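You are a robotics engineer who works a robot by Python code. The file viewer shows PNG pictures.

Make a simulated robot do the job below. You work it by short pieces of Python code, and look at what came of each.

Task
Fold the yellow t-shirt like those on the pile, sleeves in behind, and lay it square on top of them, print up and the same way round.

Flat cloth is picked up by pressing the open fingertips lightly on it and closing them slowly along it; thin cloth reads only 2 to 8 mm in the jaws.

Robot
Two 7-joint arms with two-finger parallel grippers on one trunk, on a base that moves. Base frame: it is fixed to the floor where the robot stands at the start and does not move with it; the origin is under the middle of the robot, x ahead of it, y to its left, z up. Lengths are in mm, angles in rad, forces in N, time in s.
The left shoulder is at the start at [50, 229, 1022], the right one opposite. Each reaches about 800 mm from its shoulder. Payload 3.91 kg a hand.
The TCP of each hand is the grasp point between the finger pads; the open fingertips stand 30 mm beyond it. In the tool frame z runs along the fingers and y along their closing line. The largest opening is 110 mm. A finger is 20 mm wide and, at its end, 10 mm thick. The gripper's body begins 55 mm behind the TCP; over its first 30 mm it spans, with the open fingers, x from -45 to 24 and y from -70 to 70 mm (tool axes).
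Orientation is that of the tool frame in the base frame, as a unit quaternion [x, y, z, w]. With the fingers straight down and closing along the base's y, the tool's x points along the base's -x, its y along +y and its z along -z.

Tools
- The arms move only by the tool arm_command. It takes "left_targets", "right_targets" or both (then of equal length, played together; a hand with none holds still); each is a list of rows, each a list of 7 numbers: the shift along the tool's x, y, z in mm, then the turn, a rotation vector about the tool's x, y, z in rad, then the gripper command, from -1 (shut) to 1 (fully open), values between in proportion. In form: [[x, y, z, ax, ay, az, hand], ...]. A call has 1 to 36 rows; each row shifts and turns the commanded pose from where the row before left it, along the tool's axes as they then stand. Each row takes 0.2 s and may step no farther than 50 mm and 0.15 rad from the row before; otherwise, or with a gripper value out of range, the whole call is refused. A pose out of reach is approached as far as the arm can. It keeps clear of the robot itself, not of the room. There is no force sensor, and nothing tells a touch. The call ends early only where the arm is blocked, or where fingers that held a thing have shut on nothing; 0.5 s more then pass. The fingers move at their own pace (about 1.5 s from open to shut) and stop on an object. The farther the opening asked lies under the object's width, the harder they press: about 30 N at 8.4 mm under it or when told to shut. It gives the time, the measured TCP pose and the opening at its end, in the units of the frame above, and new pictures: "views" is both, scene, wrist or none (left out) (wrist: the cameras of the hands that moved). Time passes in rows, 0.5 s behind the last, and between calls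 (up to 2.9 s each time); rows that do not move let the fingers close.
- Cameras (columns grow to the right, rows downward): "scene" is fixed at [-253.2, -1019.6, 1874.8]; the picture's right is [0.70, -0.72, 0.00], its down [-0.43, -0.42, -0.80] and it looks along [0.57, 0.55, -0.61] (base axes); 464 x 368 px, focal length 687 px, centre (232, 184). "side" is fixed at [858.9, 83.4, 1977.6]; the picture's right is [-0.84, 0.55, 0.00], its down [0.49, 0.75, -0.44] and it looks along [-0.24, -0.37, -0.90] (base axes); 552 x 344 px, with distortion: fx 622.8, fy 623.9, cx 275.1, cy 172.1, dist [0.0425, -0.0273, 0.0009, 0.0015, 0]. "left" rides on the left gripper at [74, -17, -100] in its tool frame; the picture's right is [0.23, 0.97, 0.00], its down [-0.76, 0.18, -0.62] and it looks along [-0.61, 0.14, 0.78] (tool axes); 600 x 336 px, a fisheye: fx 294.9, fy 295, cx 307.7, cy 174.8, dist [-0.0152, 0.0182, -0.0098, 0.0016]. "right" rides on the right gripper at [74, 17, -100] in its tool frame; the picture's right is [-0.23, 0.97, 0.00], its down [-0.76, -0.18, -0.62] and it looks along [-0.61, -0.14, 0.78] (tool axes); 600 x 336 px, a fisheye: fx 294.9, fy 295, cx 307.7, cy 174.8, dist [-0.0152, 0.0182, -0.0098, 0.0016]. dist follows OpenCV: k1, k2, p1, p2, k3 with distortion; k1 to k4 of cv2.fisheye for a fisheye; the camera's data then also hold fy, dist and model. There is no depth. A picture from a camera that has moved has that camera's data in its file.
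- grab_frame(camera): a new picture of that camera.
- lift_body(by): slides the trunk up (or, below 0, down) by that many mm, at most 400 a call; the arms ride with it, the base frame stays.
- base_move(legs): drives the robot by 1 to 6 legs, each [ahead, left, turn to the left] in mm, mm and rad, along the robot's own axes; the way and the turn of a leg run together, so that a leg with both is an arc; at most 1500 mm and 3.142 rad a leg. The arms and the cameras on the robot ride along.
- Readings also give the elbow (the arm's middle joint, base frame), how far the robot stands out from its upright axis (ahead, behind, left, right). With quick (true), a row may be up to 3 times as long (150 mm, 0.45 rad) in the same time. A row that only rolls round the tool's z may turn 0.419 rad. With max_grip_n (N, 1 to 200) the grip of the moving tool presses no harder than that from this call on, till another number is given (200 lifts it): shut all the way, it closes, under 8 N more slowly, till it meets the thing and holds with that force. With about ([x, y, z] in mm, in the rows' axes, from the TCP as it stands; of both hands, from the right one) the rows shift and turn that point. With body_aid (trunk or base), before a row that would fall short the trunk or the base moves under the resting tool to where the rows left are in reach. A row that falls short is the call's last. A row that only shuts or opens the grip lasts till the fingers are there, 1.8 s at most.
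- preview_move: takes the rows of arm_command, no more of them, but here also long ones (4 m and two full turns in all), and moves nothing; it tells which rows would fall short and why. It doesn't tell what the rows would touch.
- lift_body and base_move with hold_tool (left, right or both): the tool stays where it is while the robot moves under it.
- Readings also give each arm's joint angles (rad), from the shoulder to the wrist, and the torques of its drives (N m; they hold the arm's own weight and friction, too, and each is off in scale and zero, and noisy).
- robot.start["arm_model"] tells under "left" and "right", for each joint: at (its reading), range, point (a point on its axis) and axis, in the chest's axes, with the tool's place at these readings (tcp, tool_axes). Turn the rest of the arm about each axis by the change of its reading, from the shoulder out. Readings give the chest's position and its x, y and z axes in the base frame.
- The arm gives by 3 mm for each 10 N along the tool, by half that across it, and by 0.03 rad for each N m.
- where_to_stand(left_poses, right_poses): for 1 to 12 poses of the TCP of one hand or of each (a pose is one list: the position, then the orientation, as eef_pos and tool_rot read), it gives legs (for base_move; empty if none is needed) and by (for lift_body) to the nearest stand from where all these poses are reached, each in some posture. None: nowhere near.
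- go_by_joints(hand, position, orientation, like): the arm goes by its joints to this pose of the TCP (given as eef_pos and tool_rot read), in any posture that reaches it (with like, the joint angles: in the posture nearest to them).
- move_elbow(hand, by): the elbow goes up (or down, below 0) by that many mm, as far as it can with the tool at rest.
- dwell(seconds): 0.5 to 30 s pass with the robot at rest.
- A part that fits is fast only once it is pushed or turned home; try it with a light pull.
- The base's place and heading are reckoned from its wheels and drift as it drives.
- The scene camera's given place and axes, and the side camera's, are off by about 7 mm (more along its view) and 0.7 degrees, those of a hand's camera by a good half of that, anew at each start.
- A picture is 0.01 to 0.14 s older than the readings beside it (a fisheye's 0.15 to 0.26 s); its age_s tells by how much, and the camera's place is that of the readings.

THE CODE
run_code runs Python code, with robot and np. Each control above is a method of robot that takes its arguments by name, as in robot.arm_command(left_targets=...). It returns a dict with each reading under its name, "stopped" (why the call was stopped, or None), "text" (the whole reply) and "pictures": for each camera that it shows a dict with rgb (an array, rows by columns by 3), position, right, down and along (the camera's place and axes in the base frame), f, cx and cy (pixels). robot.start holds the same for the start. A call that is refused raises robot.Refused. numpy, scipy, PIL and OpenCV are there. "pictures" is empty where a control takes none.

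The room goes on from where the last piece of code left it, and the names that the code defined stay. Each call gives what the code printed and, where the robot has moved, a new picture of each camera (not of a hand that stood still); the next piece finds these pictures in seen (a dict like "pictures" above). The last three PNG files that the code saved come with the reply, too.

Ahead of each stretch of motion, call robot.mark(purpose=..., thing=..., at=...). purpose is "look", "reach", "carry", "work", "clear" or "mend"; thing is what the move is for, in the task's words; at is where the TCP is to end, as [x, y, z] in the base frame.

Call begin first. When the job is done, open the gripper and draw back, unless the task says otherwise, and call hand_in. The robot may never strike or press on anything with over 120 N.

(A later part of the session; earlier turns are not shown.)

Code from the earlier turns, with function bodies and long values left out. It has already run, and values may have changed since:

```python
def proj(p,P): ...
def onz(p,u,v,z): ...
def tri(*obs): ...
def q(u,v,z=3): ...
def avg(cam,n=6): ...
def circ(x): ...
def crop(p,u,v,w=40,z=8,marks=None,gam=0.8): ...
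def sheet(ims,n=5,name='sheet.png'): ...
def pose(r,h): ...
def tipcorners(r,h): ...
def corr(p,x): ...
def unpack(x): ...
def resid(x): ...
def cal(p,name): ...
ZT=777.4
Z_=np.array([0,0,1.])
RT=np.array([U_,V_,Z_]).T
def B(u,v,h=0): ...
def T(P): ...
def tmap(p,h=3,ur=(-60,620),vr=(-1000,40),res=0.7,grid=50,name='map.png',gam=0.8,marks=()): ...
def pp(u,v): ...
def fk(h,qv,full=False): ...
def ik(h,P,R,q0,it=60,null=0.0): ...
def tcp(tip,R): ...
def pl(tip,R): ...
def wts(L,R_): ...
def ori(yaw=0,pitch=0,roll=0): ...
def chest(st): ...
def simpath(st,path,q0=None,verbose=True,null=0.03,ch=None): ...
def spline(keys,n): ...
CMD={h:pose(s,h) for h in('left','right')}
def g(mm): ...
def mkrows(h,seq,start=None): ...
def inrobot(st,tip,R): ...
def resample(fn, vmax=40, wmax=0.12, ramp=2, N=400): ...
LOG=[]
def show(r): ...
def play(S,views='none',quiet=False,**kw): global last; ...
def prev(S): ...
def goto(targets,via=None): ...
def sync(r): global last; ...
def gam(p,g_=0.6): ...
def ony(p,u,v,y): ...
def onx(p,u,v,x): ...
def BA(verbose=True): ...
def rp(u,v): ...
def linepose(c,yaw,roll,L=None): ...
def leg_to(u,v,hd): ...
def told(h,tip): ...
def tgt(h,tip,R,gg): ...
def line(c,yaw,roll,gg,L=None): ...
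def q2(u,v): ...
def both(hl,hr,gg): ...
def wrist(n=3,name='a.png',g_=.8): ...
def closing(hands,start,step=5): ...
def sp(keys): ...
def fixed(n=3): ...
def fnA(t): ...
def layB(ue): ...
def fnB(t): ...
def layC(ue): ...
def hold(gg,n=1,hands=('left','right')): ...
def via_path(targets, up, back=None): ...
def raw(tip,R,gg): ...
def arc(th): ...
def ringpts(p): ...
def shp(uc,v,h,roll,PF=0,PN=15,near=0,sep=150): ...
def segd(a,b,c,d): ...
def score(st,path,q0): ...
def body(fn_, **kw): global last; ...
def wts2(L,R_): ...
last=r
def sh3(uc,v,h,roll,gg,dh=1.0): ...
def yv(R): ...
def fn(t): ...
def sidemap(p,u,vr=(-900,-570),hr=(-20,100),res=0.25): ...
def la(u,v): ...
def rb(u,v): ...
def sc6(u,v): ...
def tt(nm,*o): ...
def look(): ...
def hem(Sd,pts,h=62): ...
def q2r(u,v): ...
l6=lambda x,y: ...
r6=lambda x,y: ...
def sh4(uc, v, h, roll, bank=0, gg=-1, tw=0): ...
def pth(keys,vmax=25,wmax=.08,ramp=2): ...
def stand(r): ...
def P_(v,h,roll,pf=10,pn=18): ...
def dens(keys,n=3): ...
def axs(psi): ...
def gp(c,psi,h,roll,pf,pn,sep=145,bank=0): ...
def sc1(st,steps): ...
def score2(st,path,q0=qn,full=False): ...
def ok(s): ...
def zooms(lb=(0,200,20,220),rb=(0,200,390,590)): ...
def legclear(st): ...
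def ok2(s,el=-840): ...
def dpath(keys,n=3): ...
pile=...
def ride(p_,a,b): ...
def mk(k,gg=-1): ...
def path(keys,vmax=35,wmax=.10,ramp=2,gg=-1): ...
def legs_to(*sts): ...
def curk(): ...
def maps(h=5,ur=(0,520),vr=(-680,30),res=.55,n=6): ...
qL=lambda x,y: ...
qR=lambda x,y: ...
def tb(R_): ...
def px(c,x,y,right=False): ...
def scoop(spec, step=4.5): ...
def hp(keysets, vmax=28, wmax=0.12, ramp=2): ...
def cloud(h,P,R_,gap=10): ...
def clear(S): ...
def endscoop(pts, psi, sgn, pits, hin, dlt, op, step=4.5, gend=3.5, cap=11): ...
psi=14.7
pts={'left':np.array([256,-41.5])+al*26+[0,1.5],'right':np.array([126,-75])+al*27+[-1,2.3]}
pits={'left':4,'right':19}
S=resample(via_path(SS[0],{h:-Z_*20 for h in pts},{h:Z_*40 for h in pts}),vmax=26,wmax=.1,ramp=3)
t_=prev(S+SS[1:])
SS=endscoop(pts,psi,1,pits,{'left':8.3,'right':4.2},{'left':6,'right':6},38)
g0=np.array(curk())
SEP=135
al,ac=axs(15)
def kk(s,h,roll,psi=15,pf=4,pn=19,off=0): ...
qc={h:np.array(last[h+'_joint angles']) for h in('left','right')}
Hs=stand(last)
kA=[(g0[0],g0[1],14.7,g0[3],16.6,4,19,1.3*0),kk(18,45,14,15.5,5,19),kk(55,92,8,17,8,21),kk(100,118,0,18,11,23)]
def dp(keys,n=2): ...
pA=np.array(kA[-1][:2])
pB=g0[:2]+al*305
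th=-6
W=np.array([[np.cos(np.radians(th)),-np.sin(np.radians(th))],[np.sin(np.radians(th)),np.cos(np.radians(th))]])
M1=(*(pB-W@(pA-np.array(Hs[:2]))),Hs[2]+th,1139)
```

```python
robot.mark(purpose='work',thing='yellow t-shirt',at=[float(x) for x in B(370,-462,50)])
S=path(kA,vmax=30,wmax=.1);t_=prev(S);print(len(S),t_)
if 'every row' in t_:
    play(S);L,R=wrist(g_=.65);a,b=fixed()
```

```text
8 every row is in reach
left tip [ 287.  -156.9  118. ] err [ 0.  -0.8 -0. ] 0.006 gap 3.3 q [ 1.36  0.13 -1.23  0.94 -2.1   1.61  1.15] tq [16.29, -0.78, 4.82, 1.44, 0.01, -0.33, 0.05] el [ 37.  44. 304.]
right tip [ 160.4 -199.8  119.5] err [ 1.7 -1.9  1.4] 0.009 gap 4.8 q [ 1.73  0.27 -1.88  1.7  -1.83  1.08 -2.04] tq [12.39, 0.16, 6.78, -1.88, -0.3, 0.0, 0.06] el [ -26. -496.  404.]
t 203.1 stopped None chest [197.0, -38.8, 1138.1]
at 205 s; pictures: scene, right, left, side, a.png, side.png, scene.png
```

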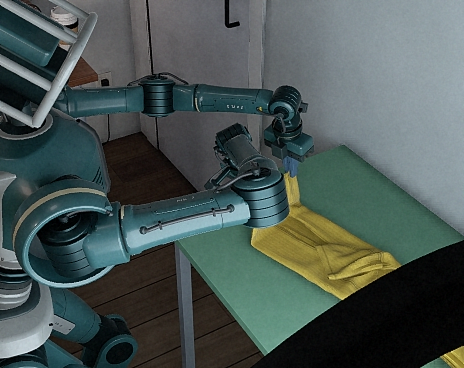

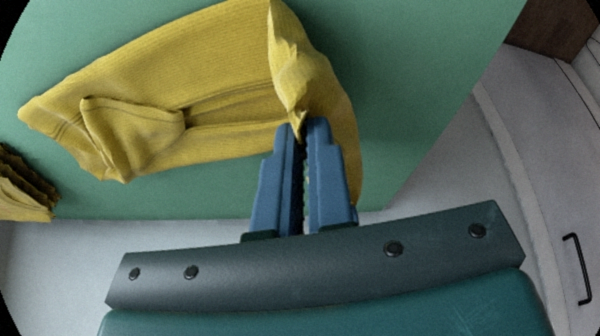

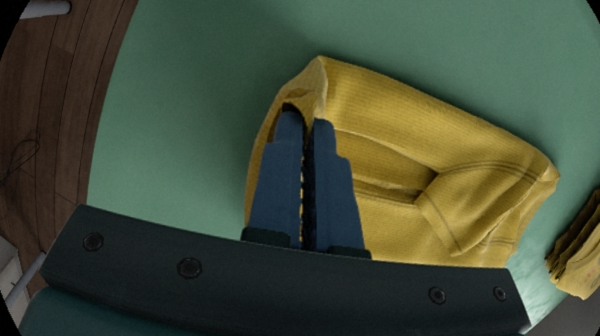

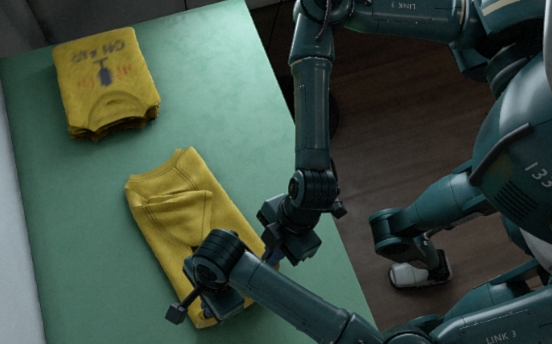

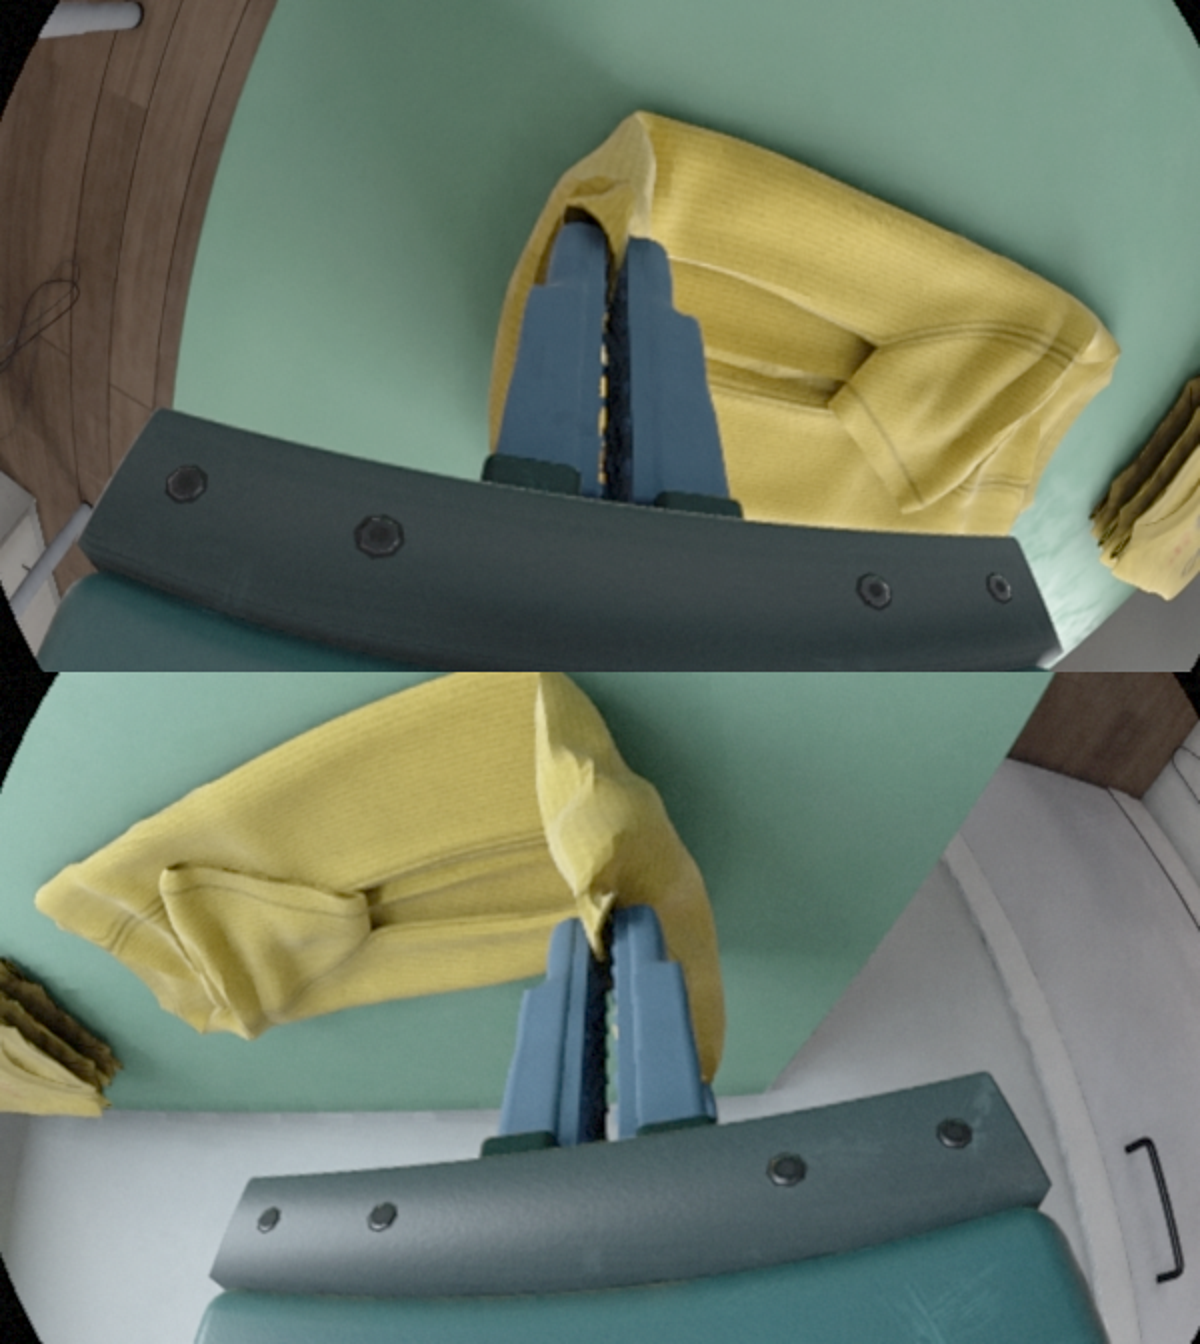

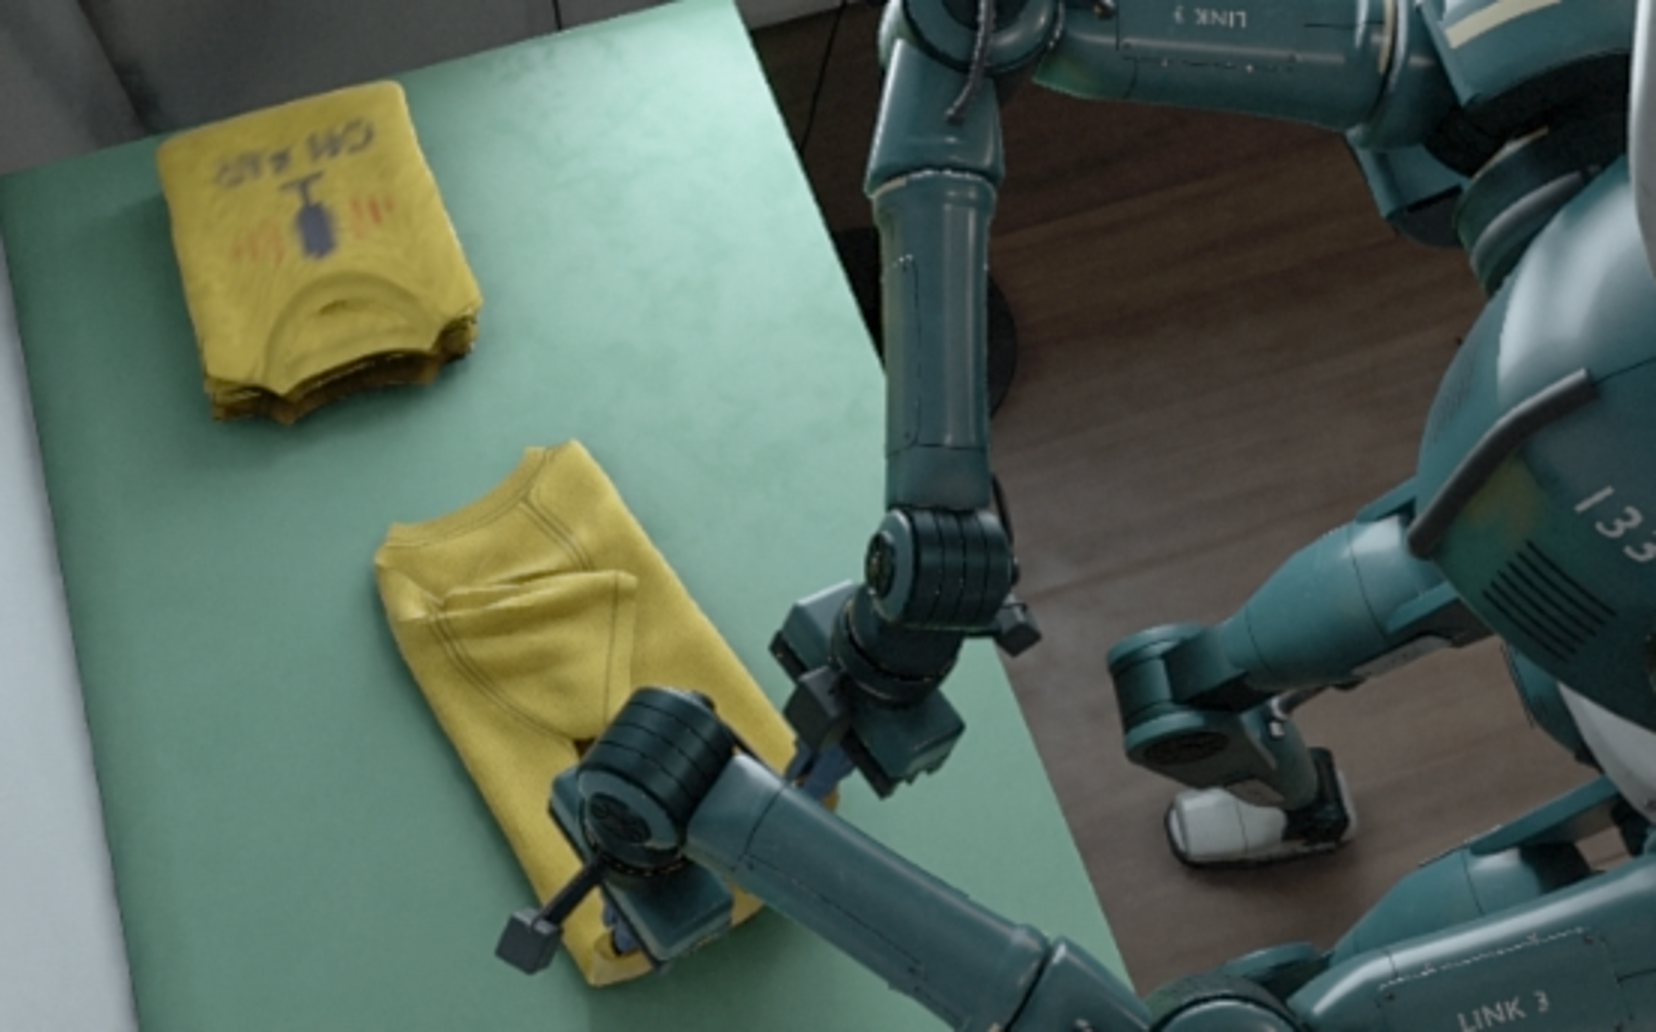

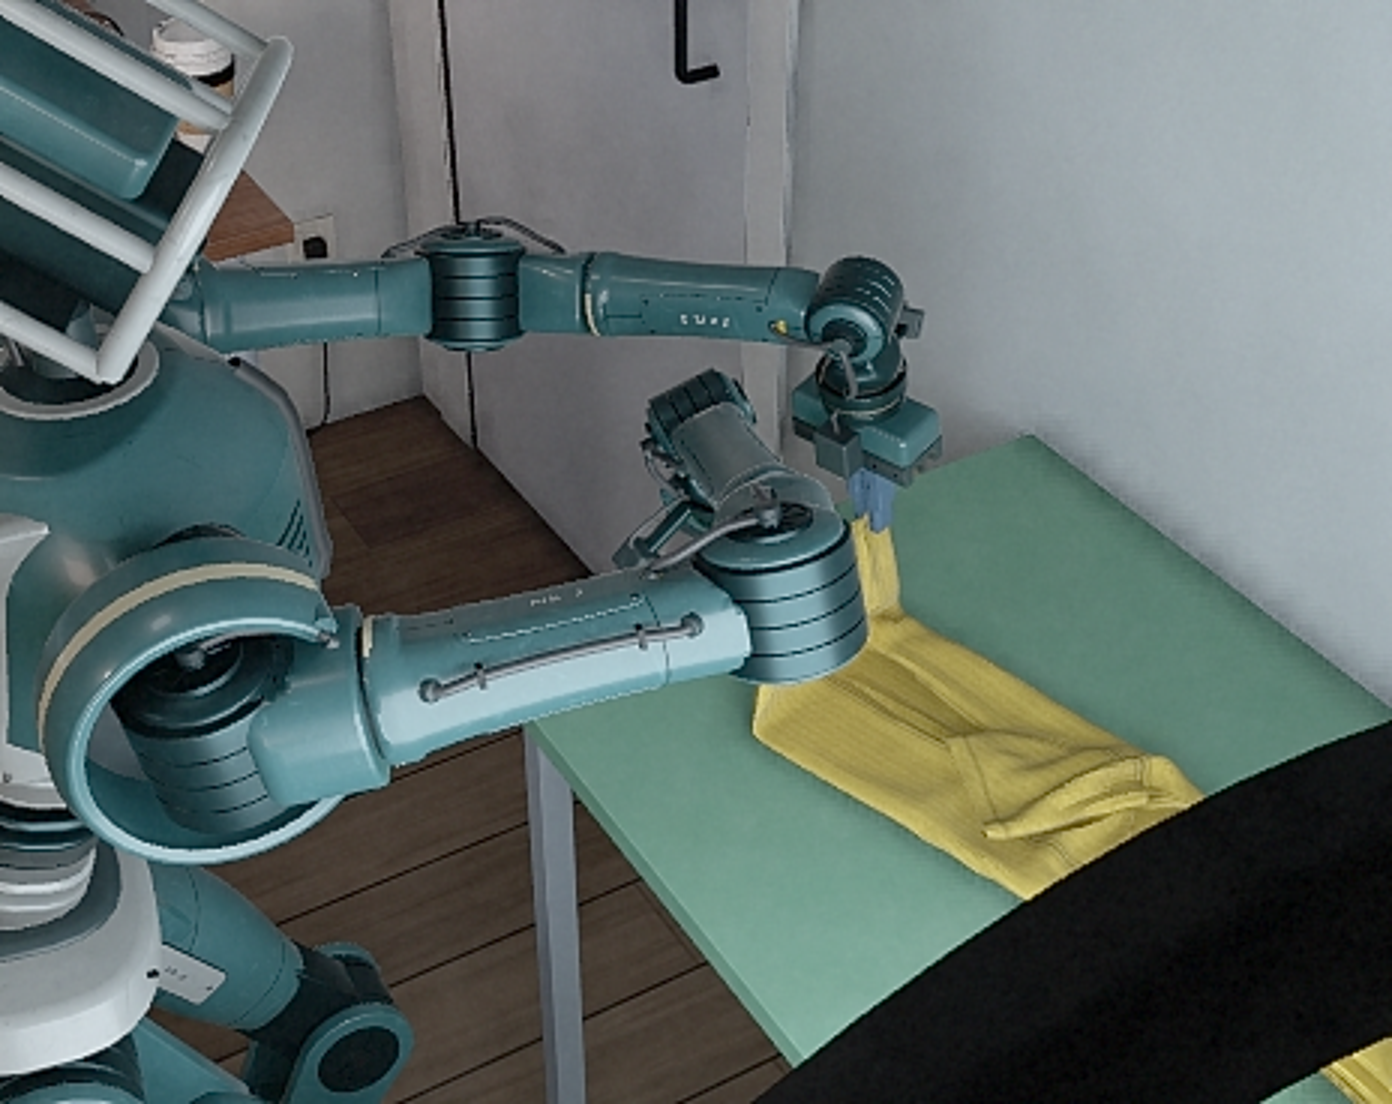

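```python
r=body(robot.base_move,legs=legs_to(M1[:3]));print(stand(r))
if r['stopped'] is None:
    e0={h:pose(r,h)[0]-CMD[h][0] for h in CMD}
    r=robot.base_move(legs=legs_to((-190,-410,-25)),hold_tool='both');last=r;LOG.append(r);show(r);print(stand(r),r['text'][-300:])
L,R=wrist(g_=.65);a=cal(avg('side',6),'side');_=tmap(a,h=8,ur=(40,500),vr=(-680,-100),res=.45,name='m1.png',gam=.65)
```

```text
left tip [ 339.3 -359.7  118.5] err [-0.7 -0.7  0.5] 0.006 gap 3.3 q [ 1.36  0.13 -1.23  0.94 -2.1   1.61  1.16] tq [16.05, -1.43, 4.97, 1.37, -0.03, -0.35, 0.05] el [ 113. -134.  304.]
right tip [ 209.4 -389.1  119.5] err [ 1.3 -2.1  1.4] 0.009 gap 4.8 q [ 1.73  0.27 -1.88  1.7  -1.83  1.08 -2.04] tq [13.15, 0.55, 6.45, -1.56, -0.3, 0.0, 0.05] el [  -7. -665.  404.]
t 206.8 stopped None chest [214.1, -185.5, 1138.1]
(-288, -303, np.float64(-12.3), 1138)
left tip [ 338.5 -356.5  118.2] err [-1.5  2.6  0.2] 0.009 gap 3.3 q [ 1.12  0.95 -1.1   1.95 -1.97  1.74  1.54] tq [10.48, 0.77, 6.15, 0.46, -0.04, -0.3, 0.03] el [216. -79. 284.]
right tip [ 208.4 -386.1  119.4] err [0.4 1.  1.3] 0.009 gap 4.8 q [ 1.72 -0.21 -1.8   1.69 -1.86  1.18 -1.79] tq [9.82, 2.15, 6.17, -1.39, -0.34, -0.03, 0.0] el [  63. -687.  402.]
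t 210.6 stopped None chest [279.3, -312.9, 1138.2]
(-191, -409, np.float64(-24.9), 1138) 0]
right_elbow: [450.1, -648.2, 1178.9]
trunk travel left (down, up): [-358.0, 145.0]
robot x, y, heading: [280.0, -312.3, -0.702]
stands out: [500.0, 300.0, 540.0, 300.0]
chest position: [279.3, -312.9, 1138.2]
chest axes: [[0.7634, -0.646, 0.0002], [0.646, 0.7634, -0.0001], [-0.0001, 0.0002, 1.0]]
at 211 s; pictures: scene, right, left, side, a.png, m1.png
```

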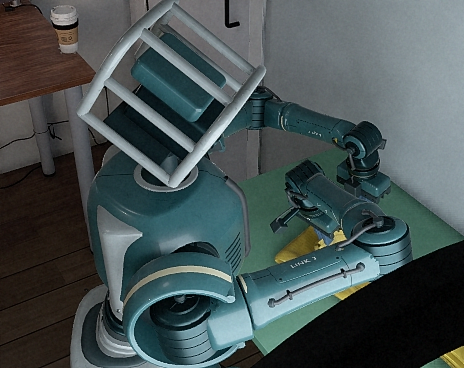

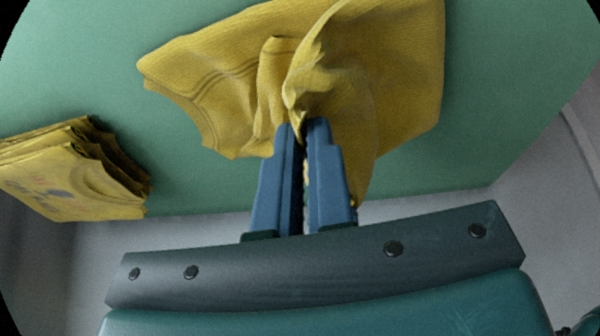

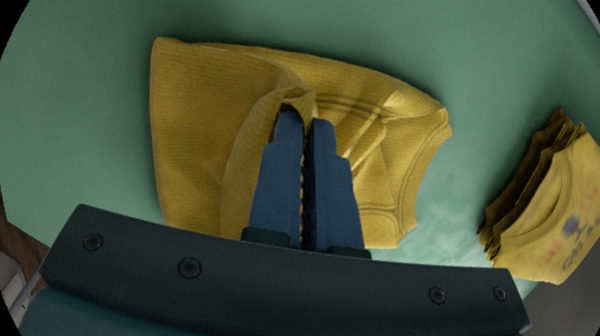

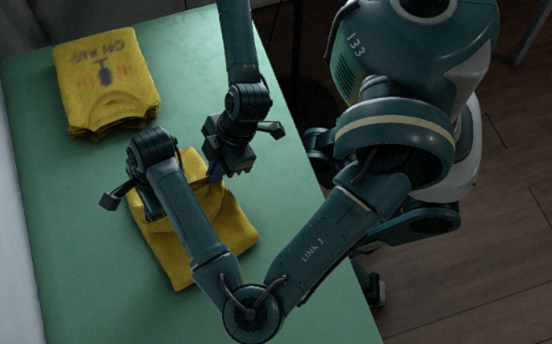

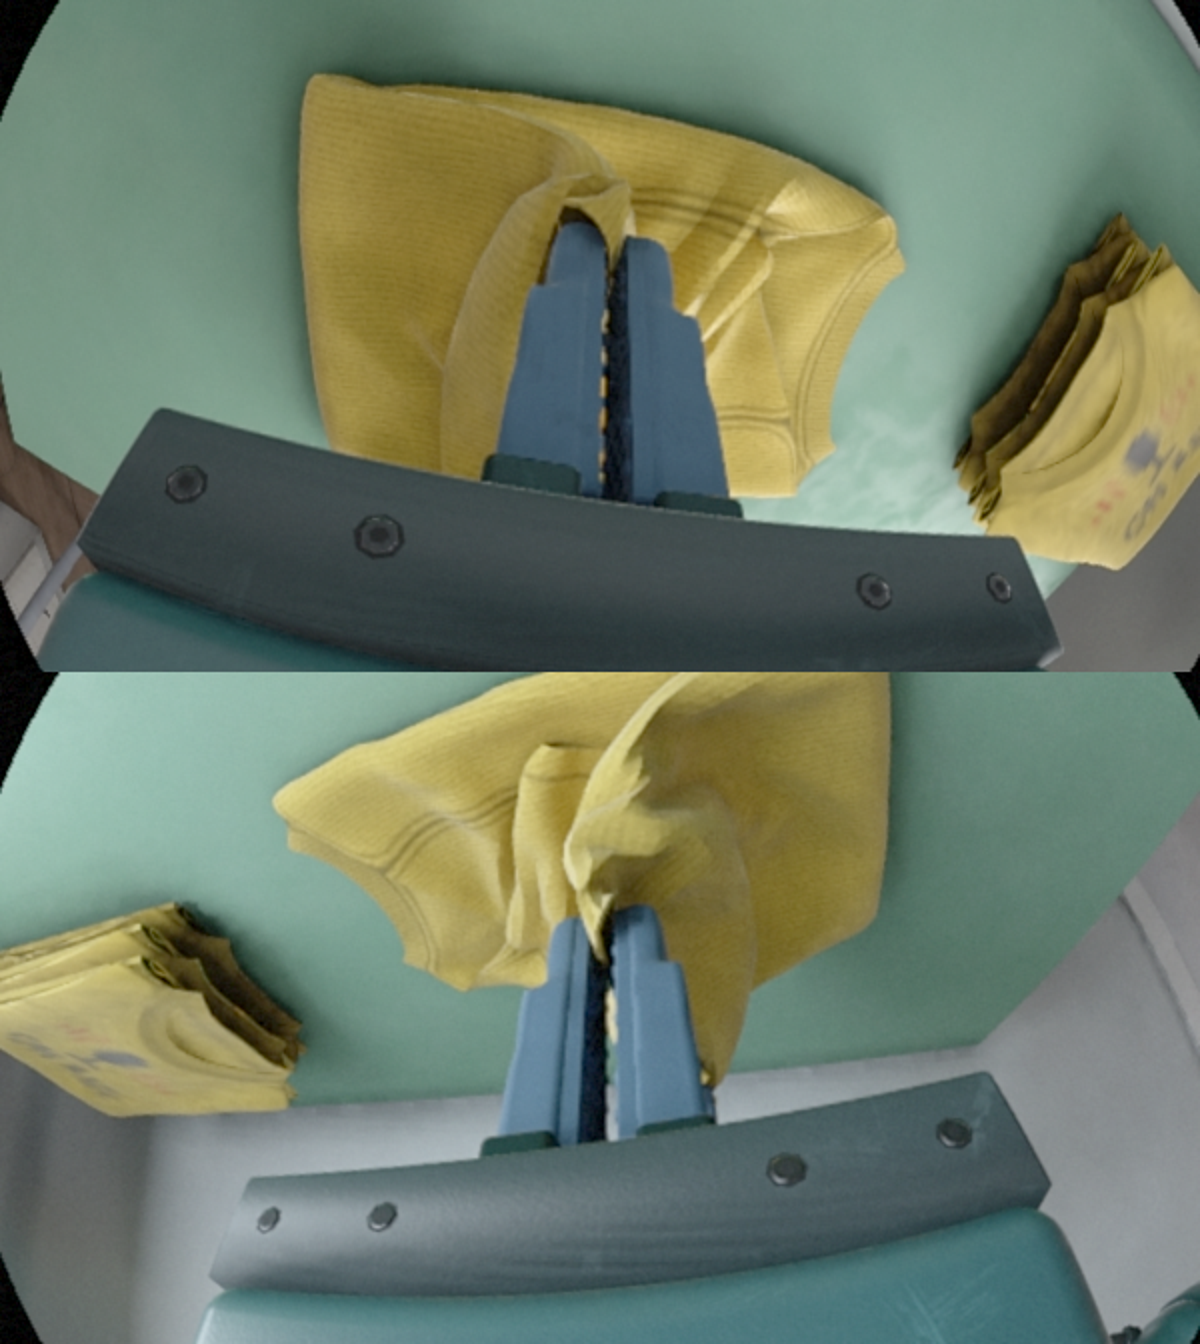

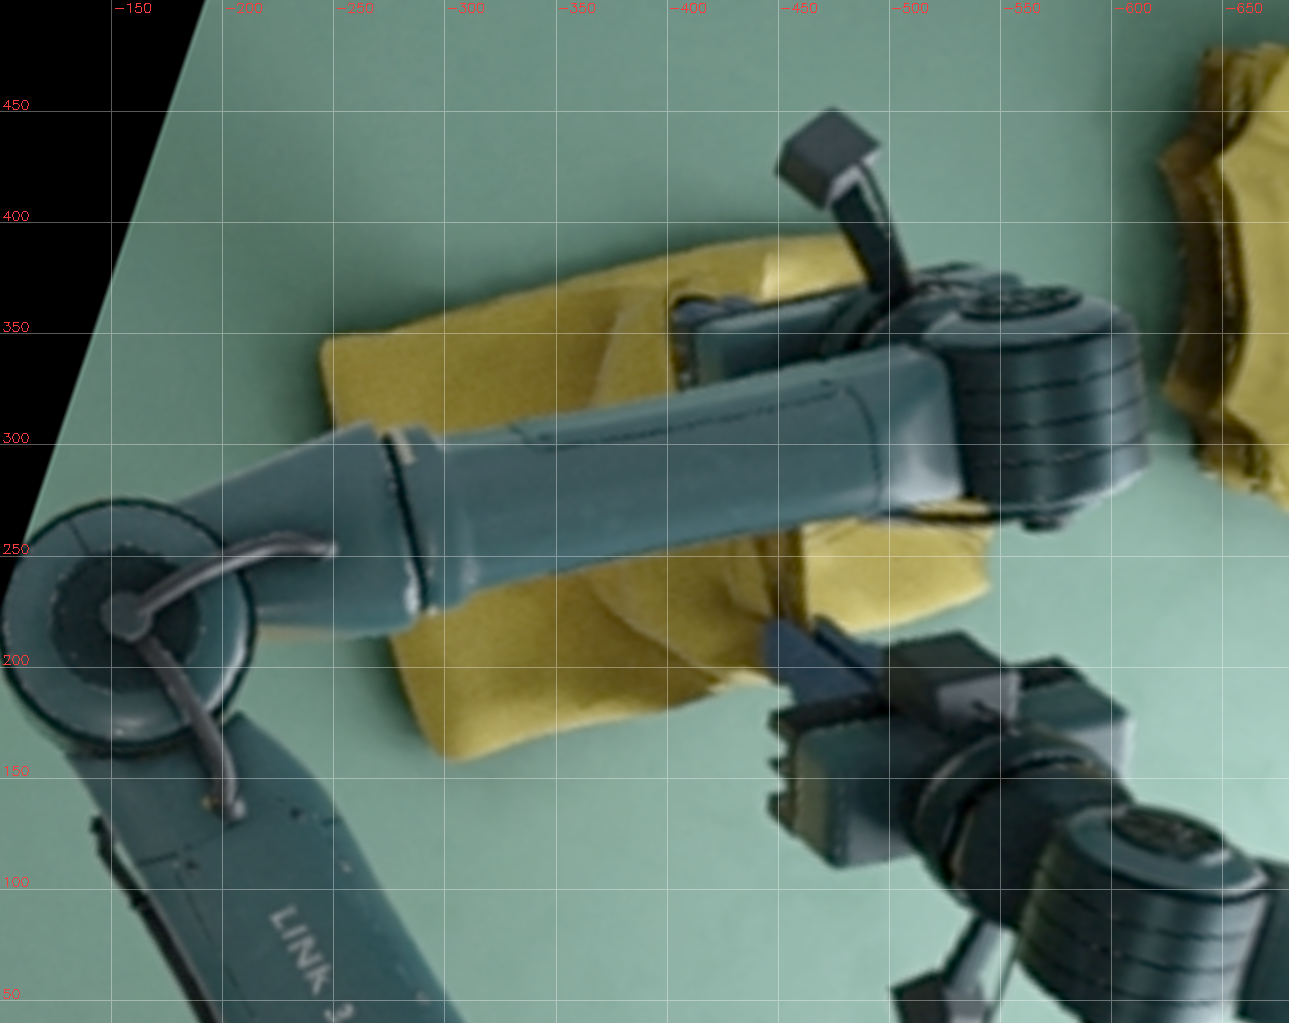

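```python
for h in CMD: CMD[h]=(pose(last,h)[0]-e0[h],CMD[h][1])
for nm,x in dict(fartip=[px(L,905,267),px(R,405,962,1)],neartip=[px(L,835,450),px(R,290,848,1)],nearsh=[px(L,797,495),px(R,273,802,1)],farsh=[px(L,890,215),px(R,465,990,1)],foldfar=[px(L,308,78),px(R,877,912,1)]).items():
    X,e=tri(*x);print(nm,T(X).round(1),e,[T(onz(*o_,ZT+6))[:2].round(1) for o_ in x])
kw=dict(ur=(130,480),vr=(-680,-220),res=.36,grid=20)
_=tmap(L,h=6,name='m1.png',gam=.8,**kw);_=tmap(R,h=6,name='m2.png',gam=.8,**kw);print(np.round(curk(),1))
```

```text
fartip [ 365.2 -504.5    6.1] [3.7, 3.7] [array([ 365.5, -509.1]), array([ 362. , -500.6])]
neartip [ 260.3 -534.5    6.8] [2.8, 2.8] [array([ 259.4, -538.9]), array([ 259.2, -531.6])]
nearsh [ 227.7 -528.1   11.5] [3.1, 3.1] [array([ 223.4, -536.7]), array([ 229.9, -528.1])]
farsh [ 382.  -471.1   19.9] [5.3, 5.3] [array([ 383.1, -486.1]), array([ 398.1, -470.8])]
foldfar [ 332.9 -224.    12.1] [3.2, 3.2] [array([ 332.8, -224.6]), array([ 341.3, -214.7])]
[ 273.  -369.8   12.1  117.8]
at 211 s; pictures: m1.png, m2.png
```

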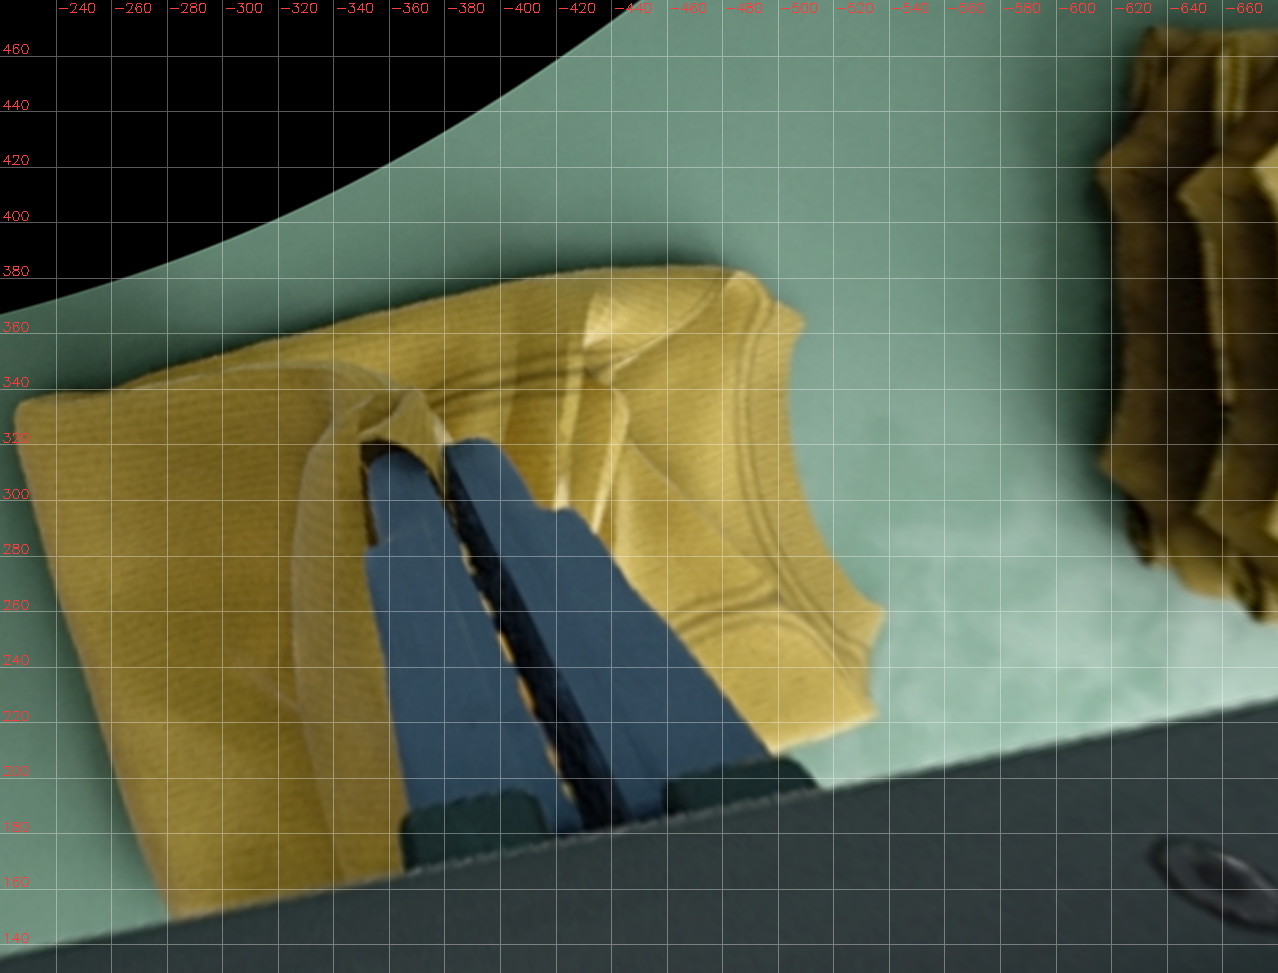

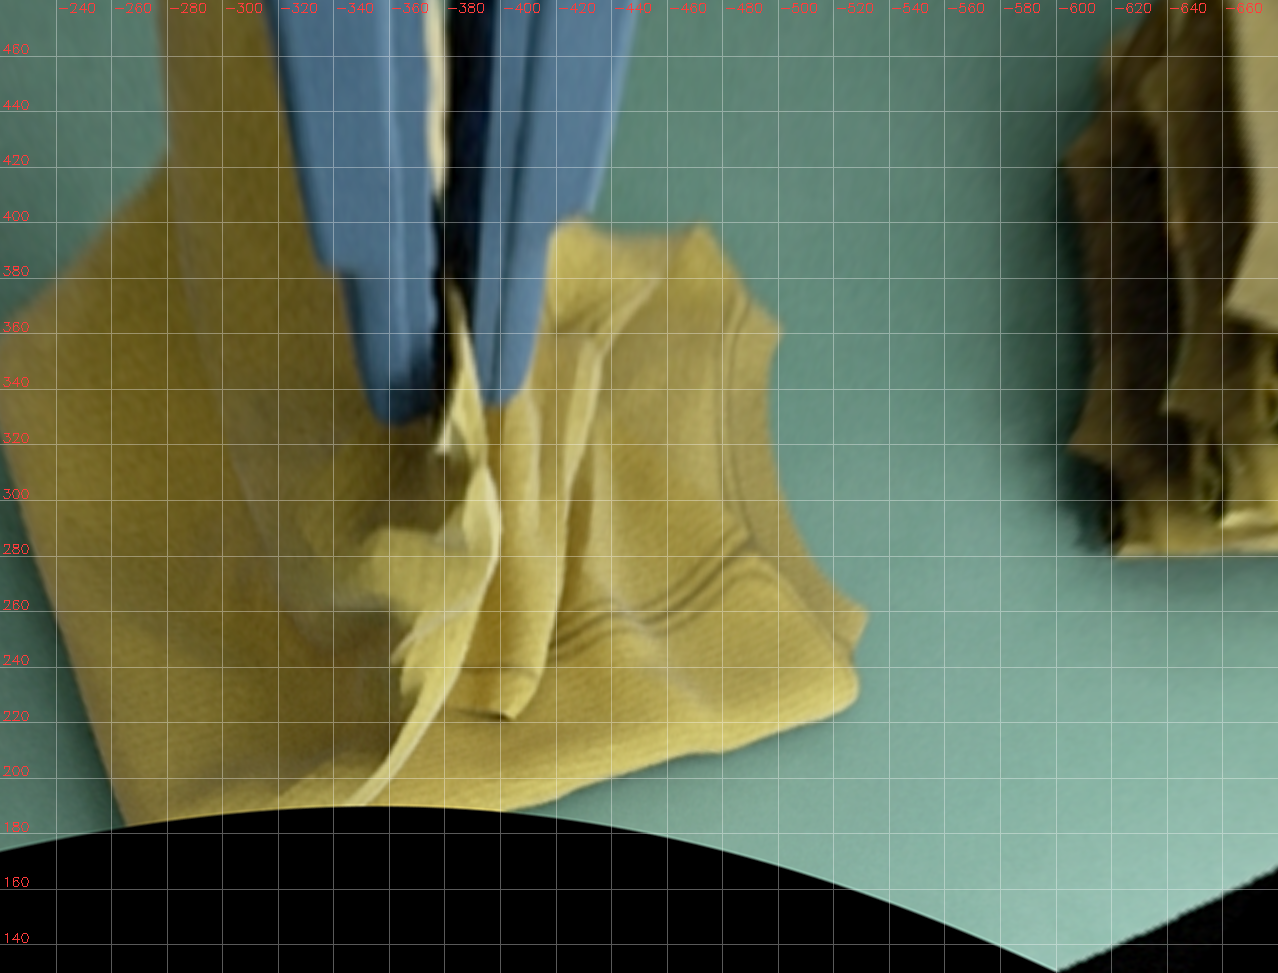

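```python
import inspect
print(curk(), SEP)
fixed()
```

```text
(np.float64(272.9655465672709), np.float64(-369.7806595682616), np.float64(12.087415741925922), np.float64(117.80000000000001)) 135
at 211 s; pictures: side.png, scene.png
```

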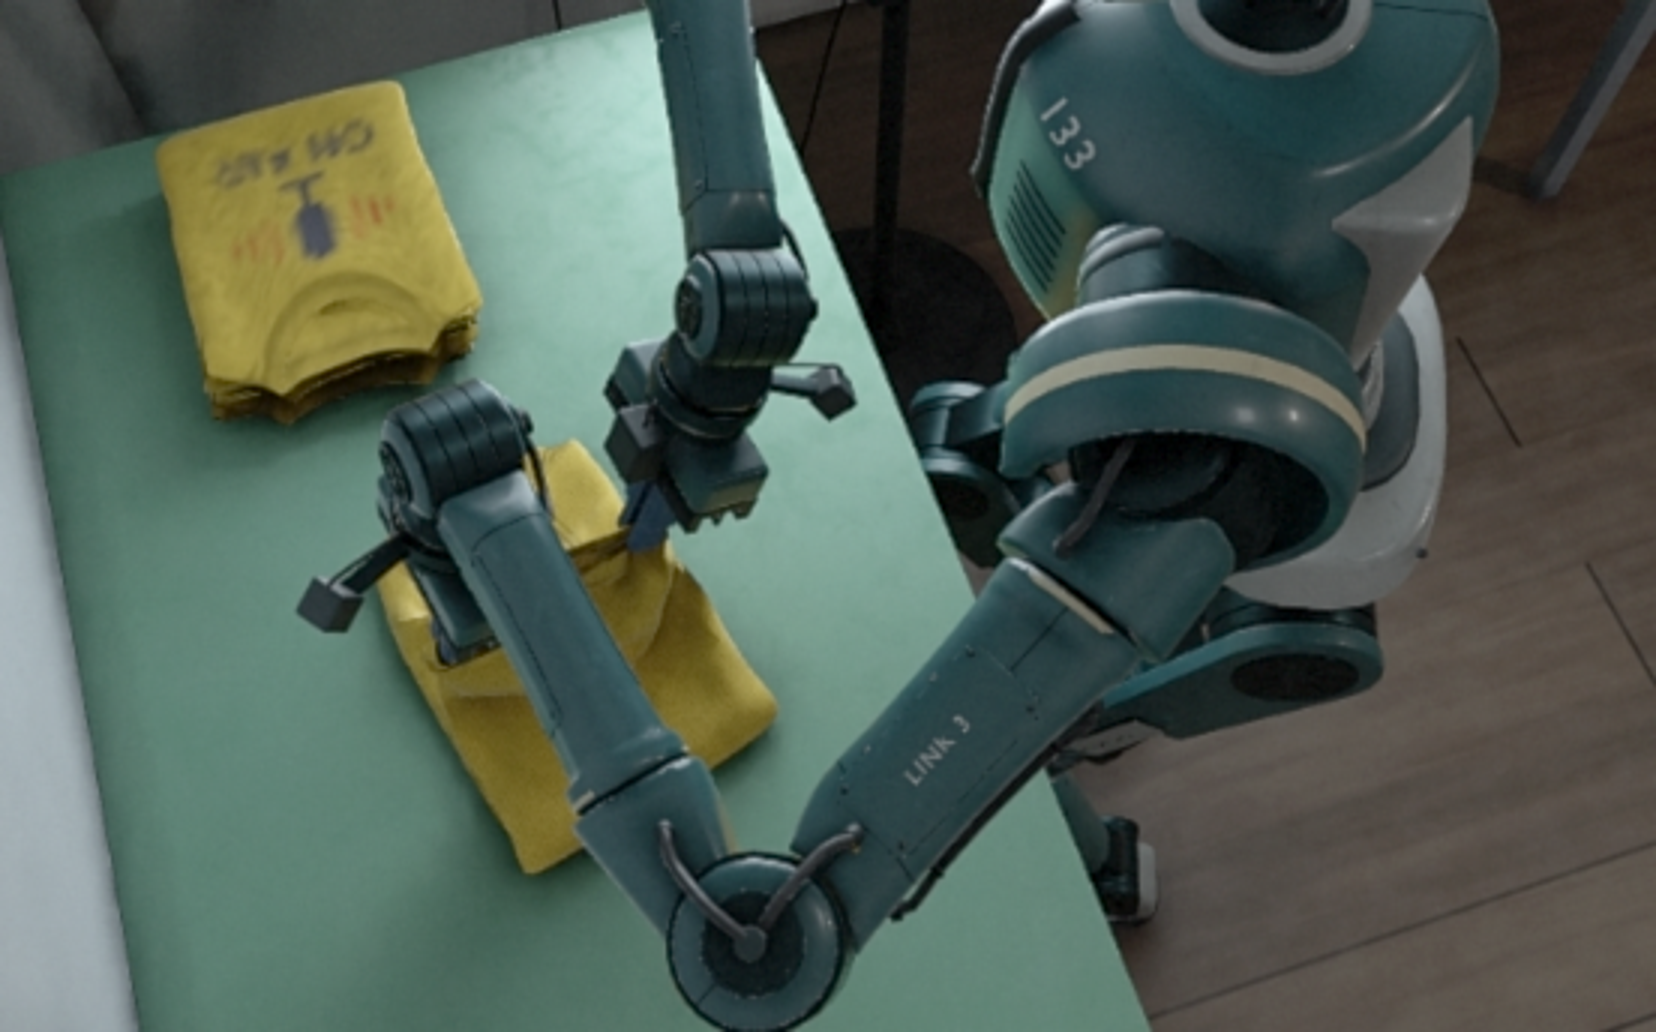

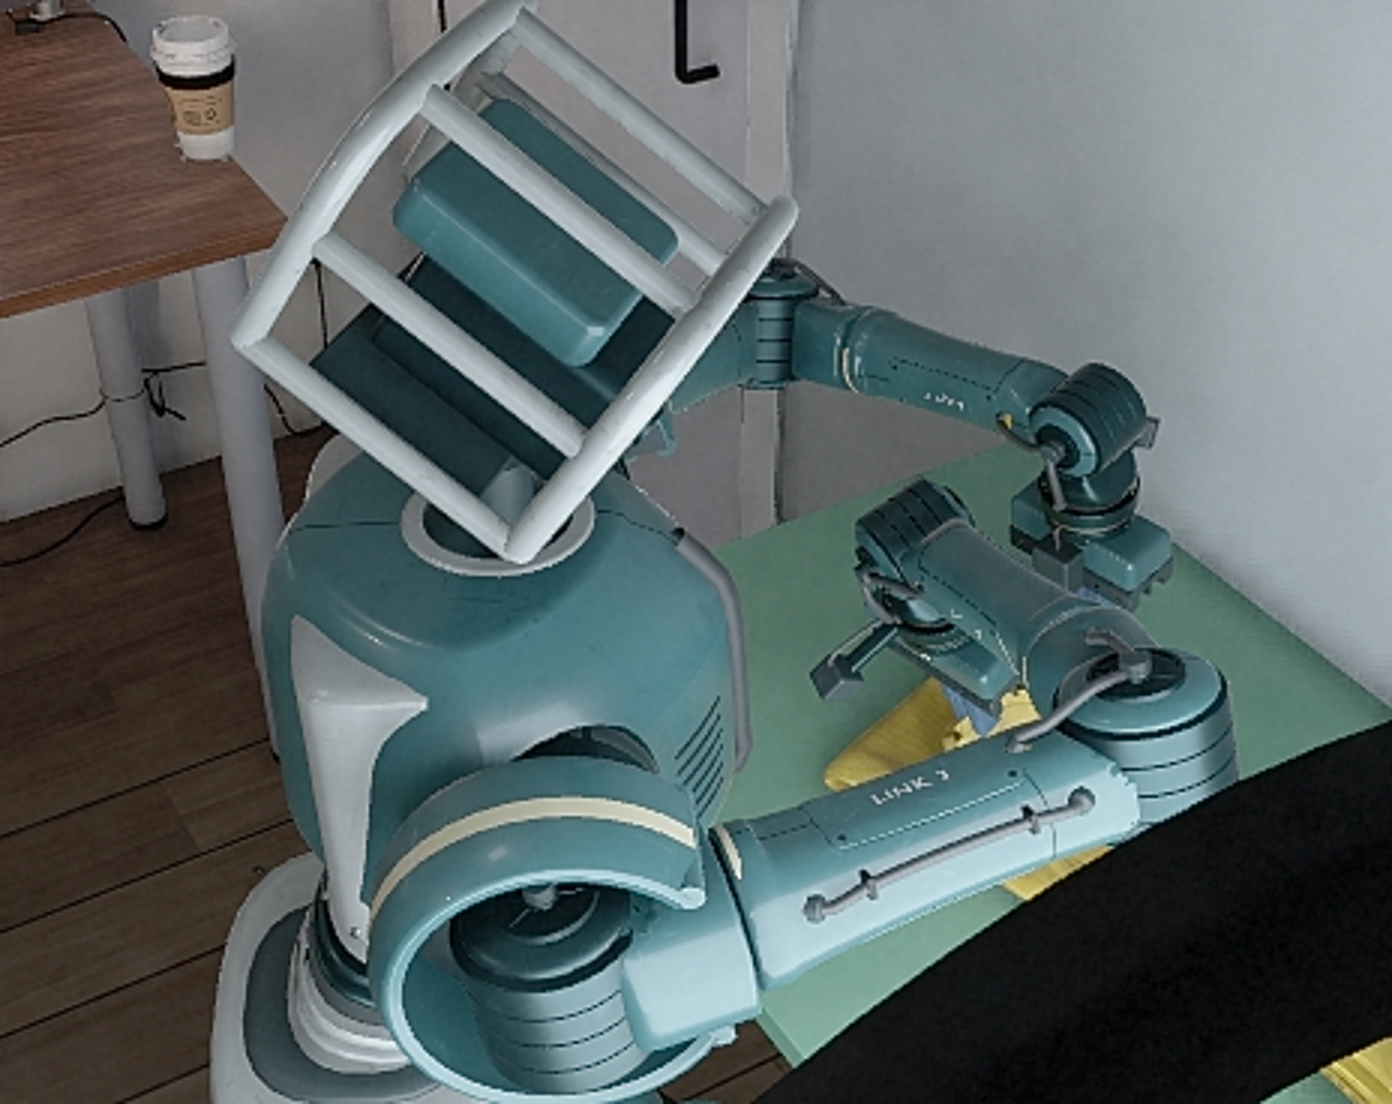

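```python
L,R=wrist(g_=.65)
k=curk()
keys=[(*k,0,11,23,0),(287,-415,14,85,-18,12,24,0),(298,-460,15,45,-30,13,24,0),(304,-485,15.5,26,-34,14,24,0)]
S=path(keys,vmax=22,wmax=.09)
print(len(S),clear(S));prev(S)
```

```text
11 [34, 34, 34, 34, 34, 33, 32, 31, 30, 29, 29]
at 211 s; pictures: scene, side, a.png
```

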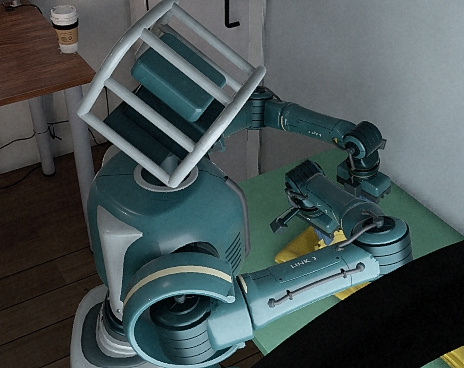

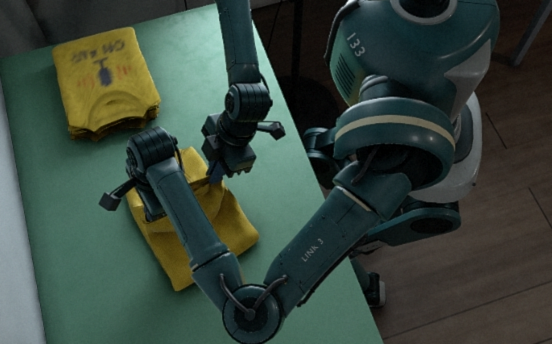

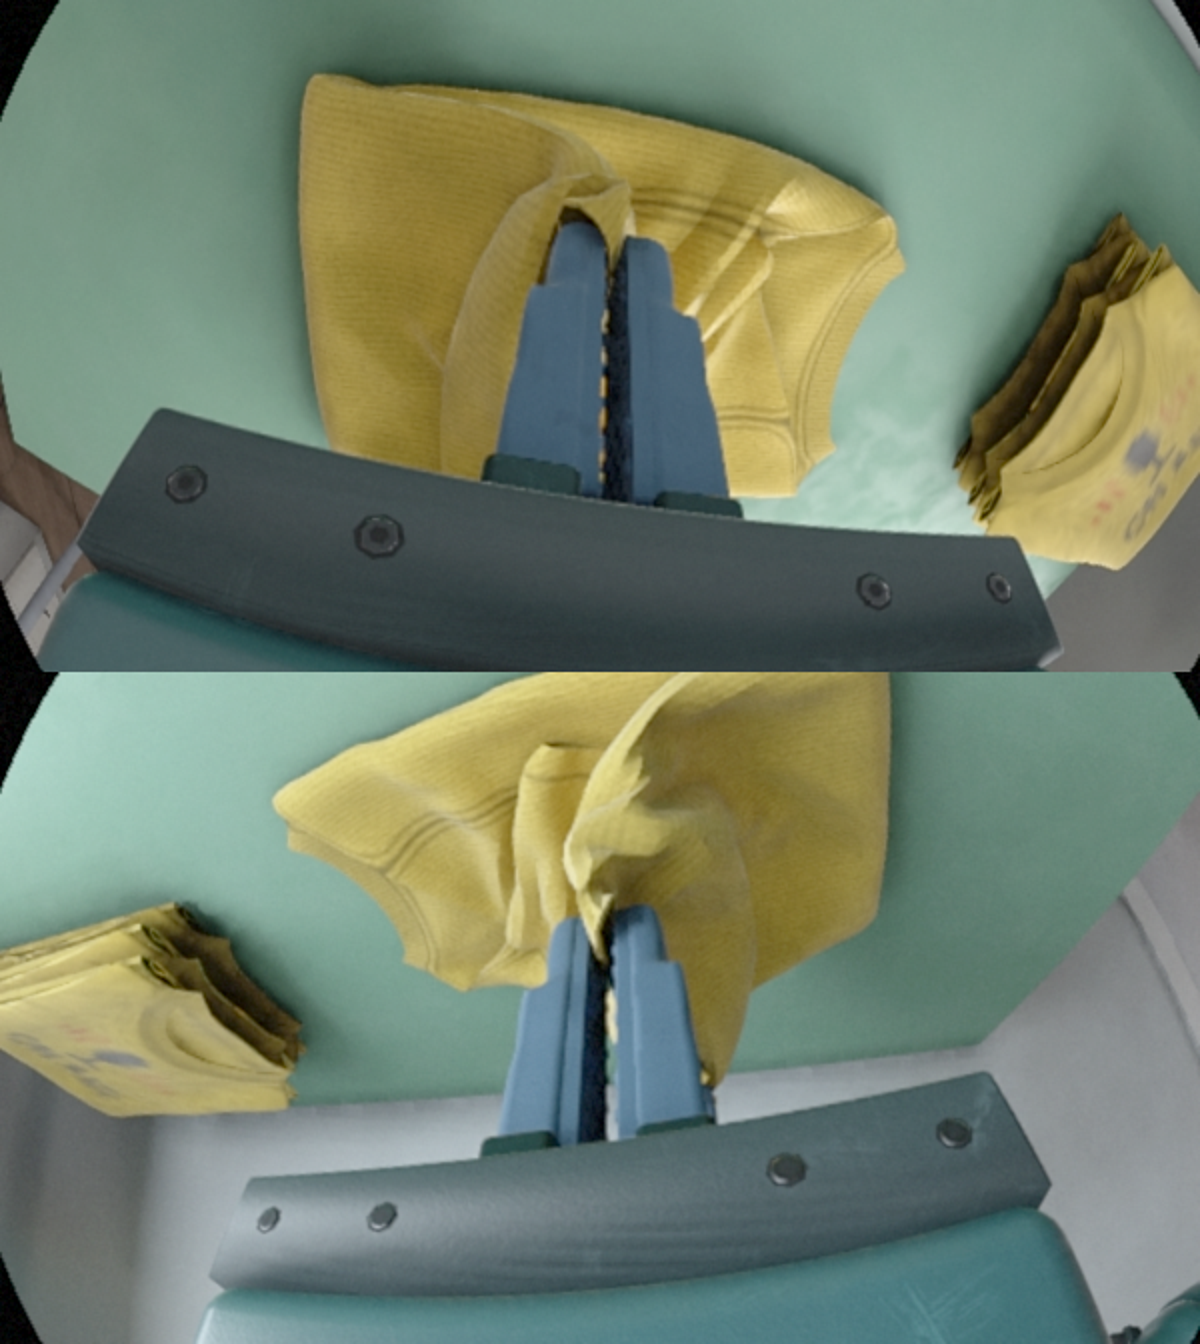

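```python
def pileclear(S,top=59):
    out=[]
    for x in S:
        m=1e9
        for h in x:
            P=np.array([T(p) for p in cloud(h,*x[h][:2])])
            d=np.maximum(np.maximum(np.array([268,-846,0])-P,P-np.array([462,-605,top])),0)
            m=min(m,np.linalg.norm(d,axis=1).min())
        out.append(round(m))
    return out
print(pileclear(S));print(prev(S))
```

```text
[208, 193, 171, 147, 121, 95, 71, 48, 26, 12, 7]
every row is in reach
at 211 s; pictures: scene, side
```

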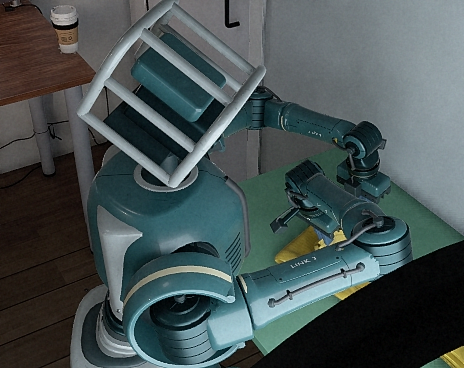

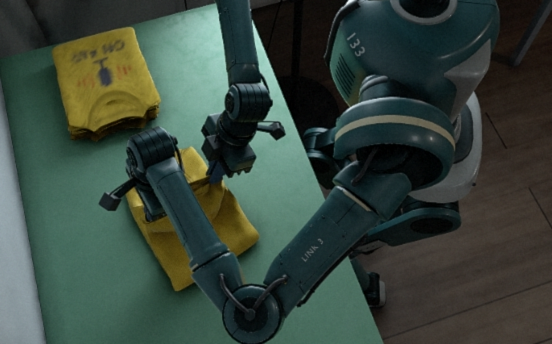

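```python
keys=[(*curk(),0,11,23,0),(287,-415,14,88,-17,12,24,0),(299,-466,15,44,-29,13,24,0)]
S=path(keys,vmax=22,wmax=.09)
print(len(S),clear(S),pileclear(S));t=prev(S);print(t)
if 'every row' in t:
    robot.mark(purpose='work',thing='yellow t-shirt',at=list(map(float,B(304,-485,50))))
    play(S)
    L,R=wrist(g_=.65);maps(h=12,ur=(60,520),vr=(-700,-150))
```

```text
9 [34, 34, 34, 34, 33, 33, 32, 31, 31] [207, 192, 167, 141, 114, 87, 62, 46, 39]
every row is in reach
left tip [ 363.8 -450.4   45.2] err [-0.6 -1.8  1.2] 0.009 gap 3.3 q [ 1.42  0.28 -1.75  1.15 -1.84  1.8   1.53] tq [15.27, -0.48, 4.86, -0.77, 0.01, 0.32, 0.07] el [ 250. -288.  312.]
right tip [ 235.8 -485.3   46.7] err [ 1.8 -1.7  2.7] 0.01 gap 4.8 q [ 1.4   0.3  -1.81  1.67 -1.67  0.66 -2.37] tq [12.74, -0.5, 6.9, 0.79, 0.04, -0.41, 0.06] el [  -4. -830.  306.]
t 213.4 stopped None chest [279.4, -313.1, 1138.1]
at 214 s; pictures: scene, right, left, side, a.png, m1.png, m2.png
```

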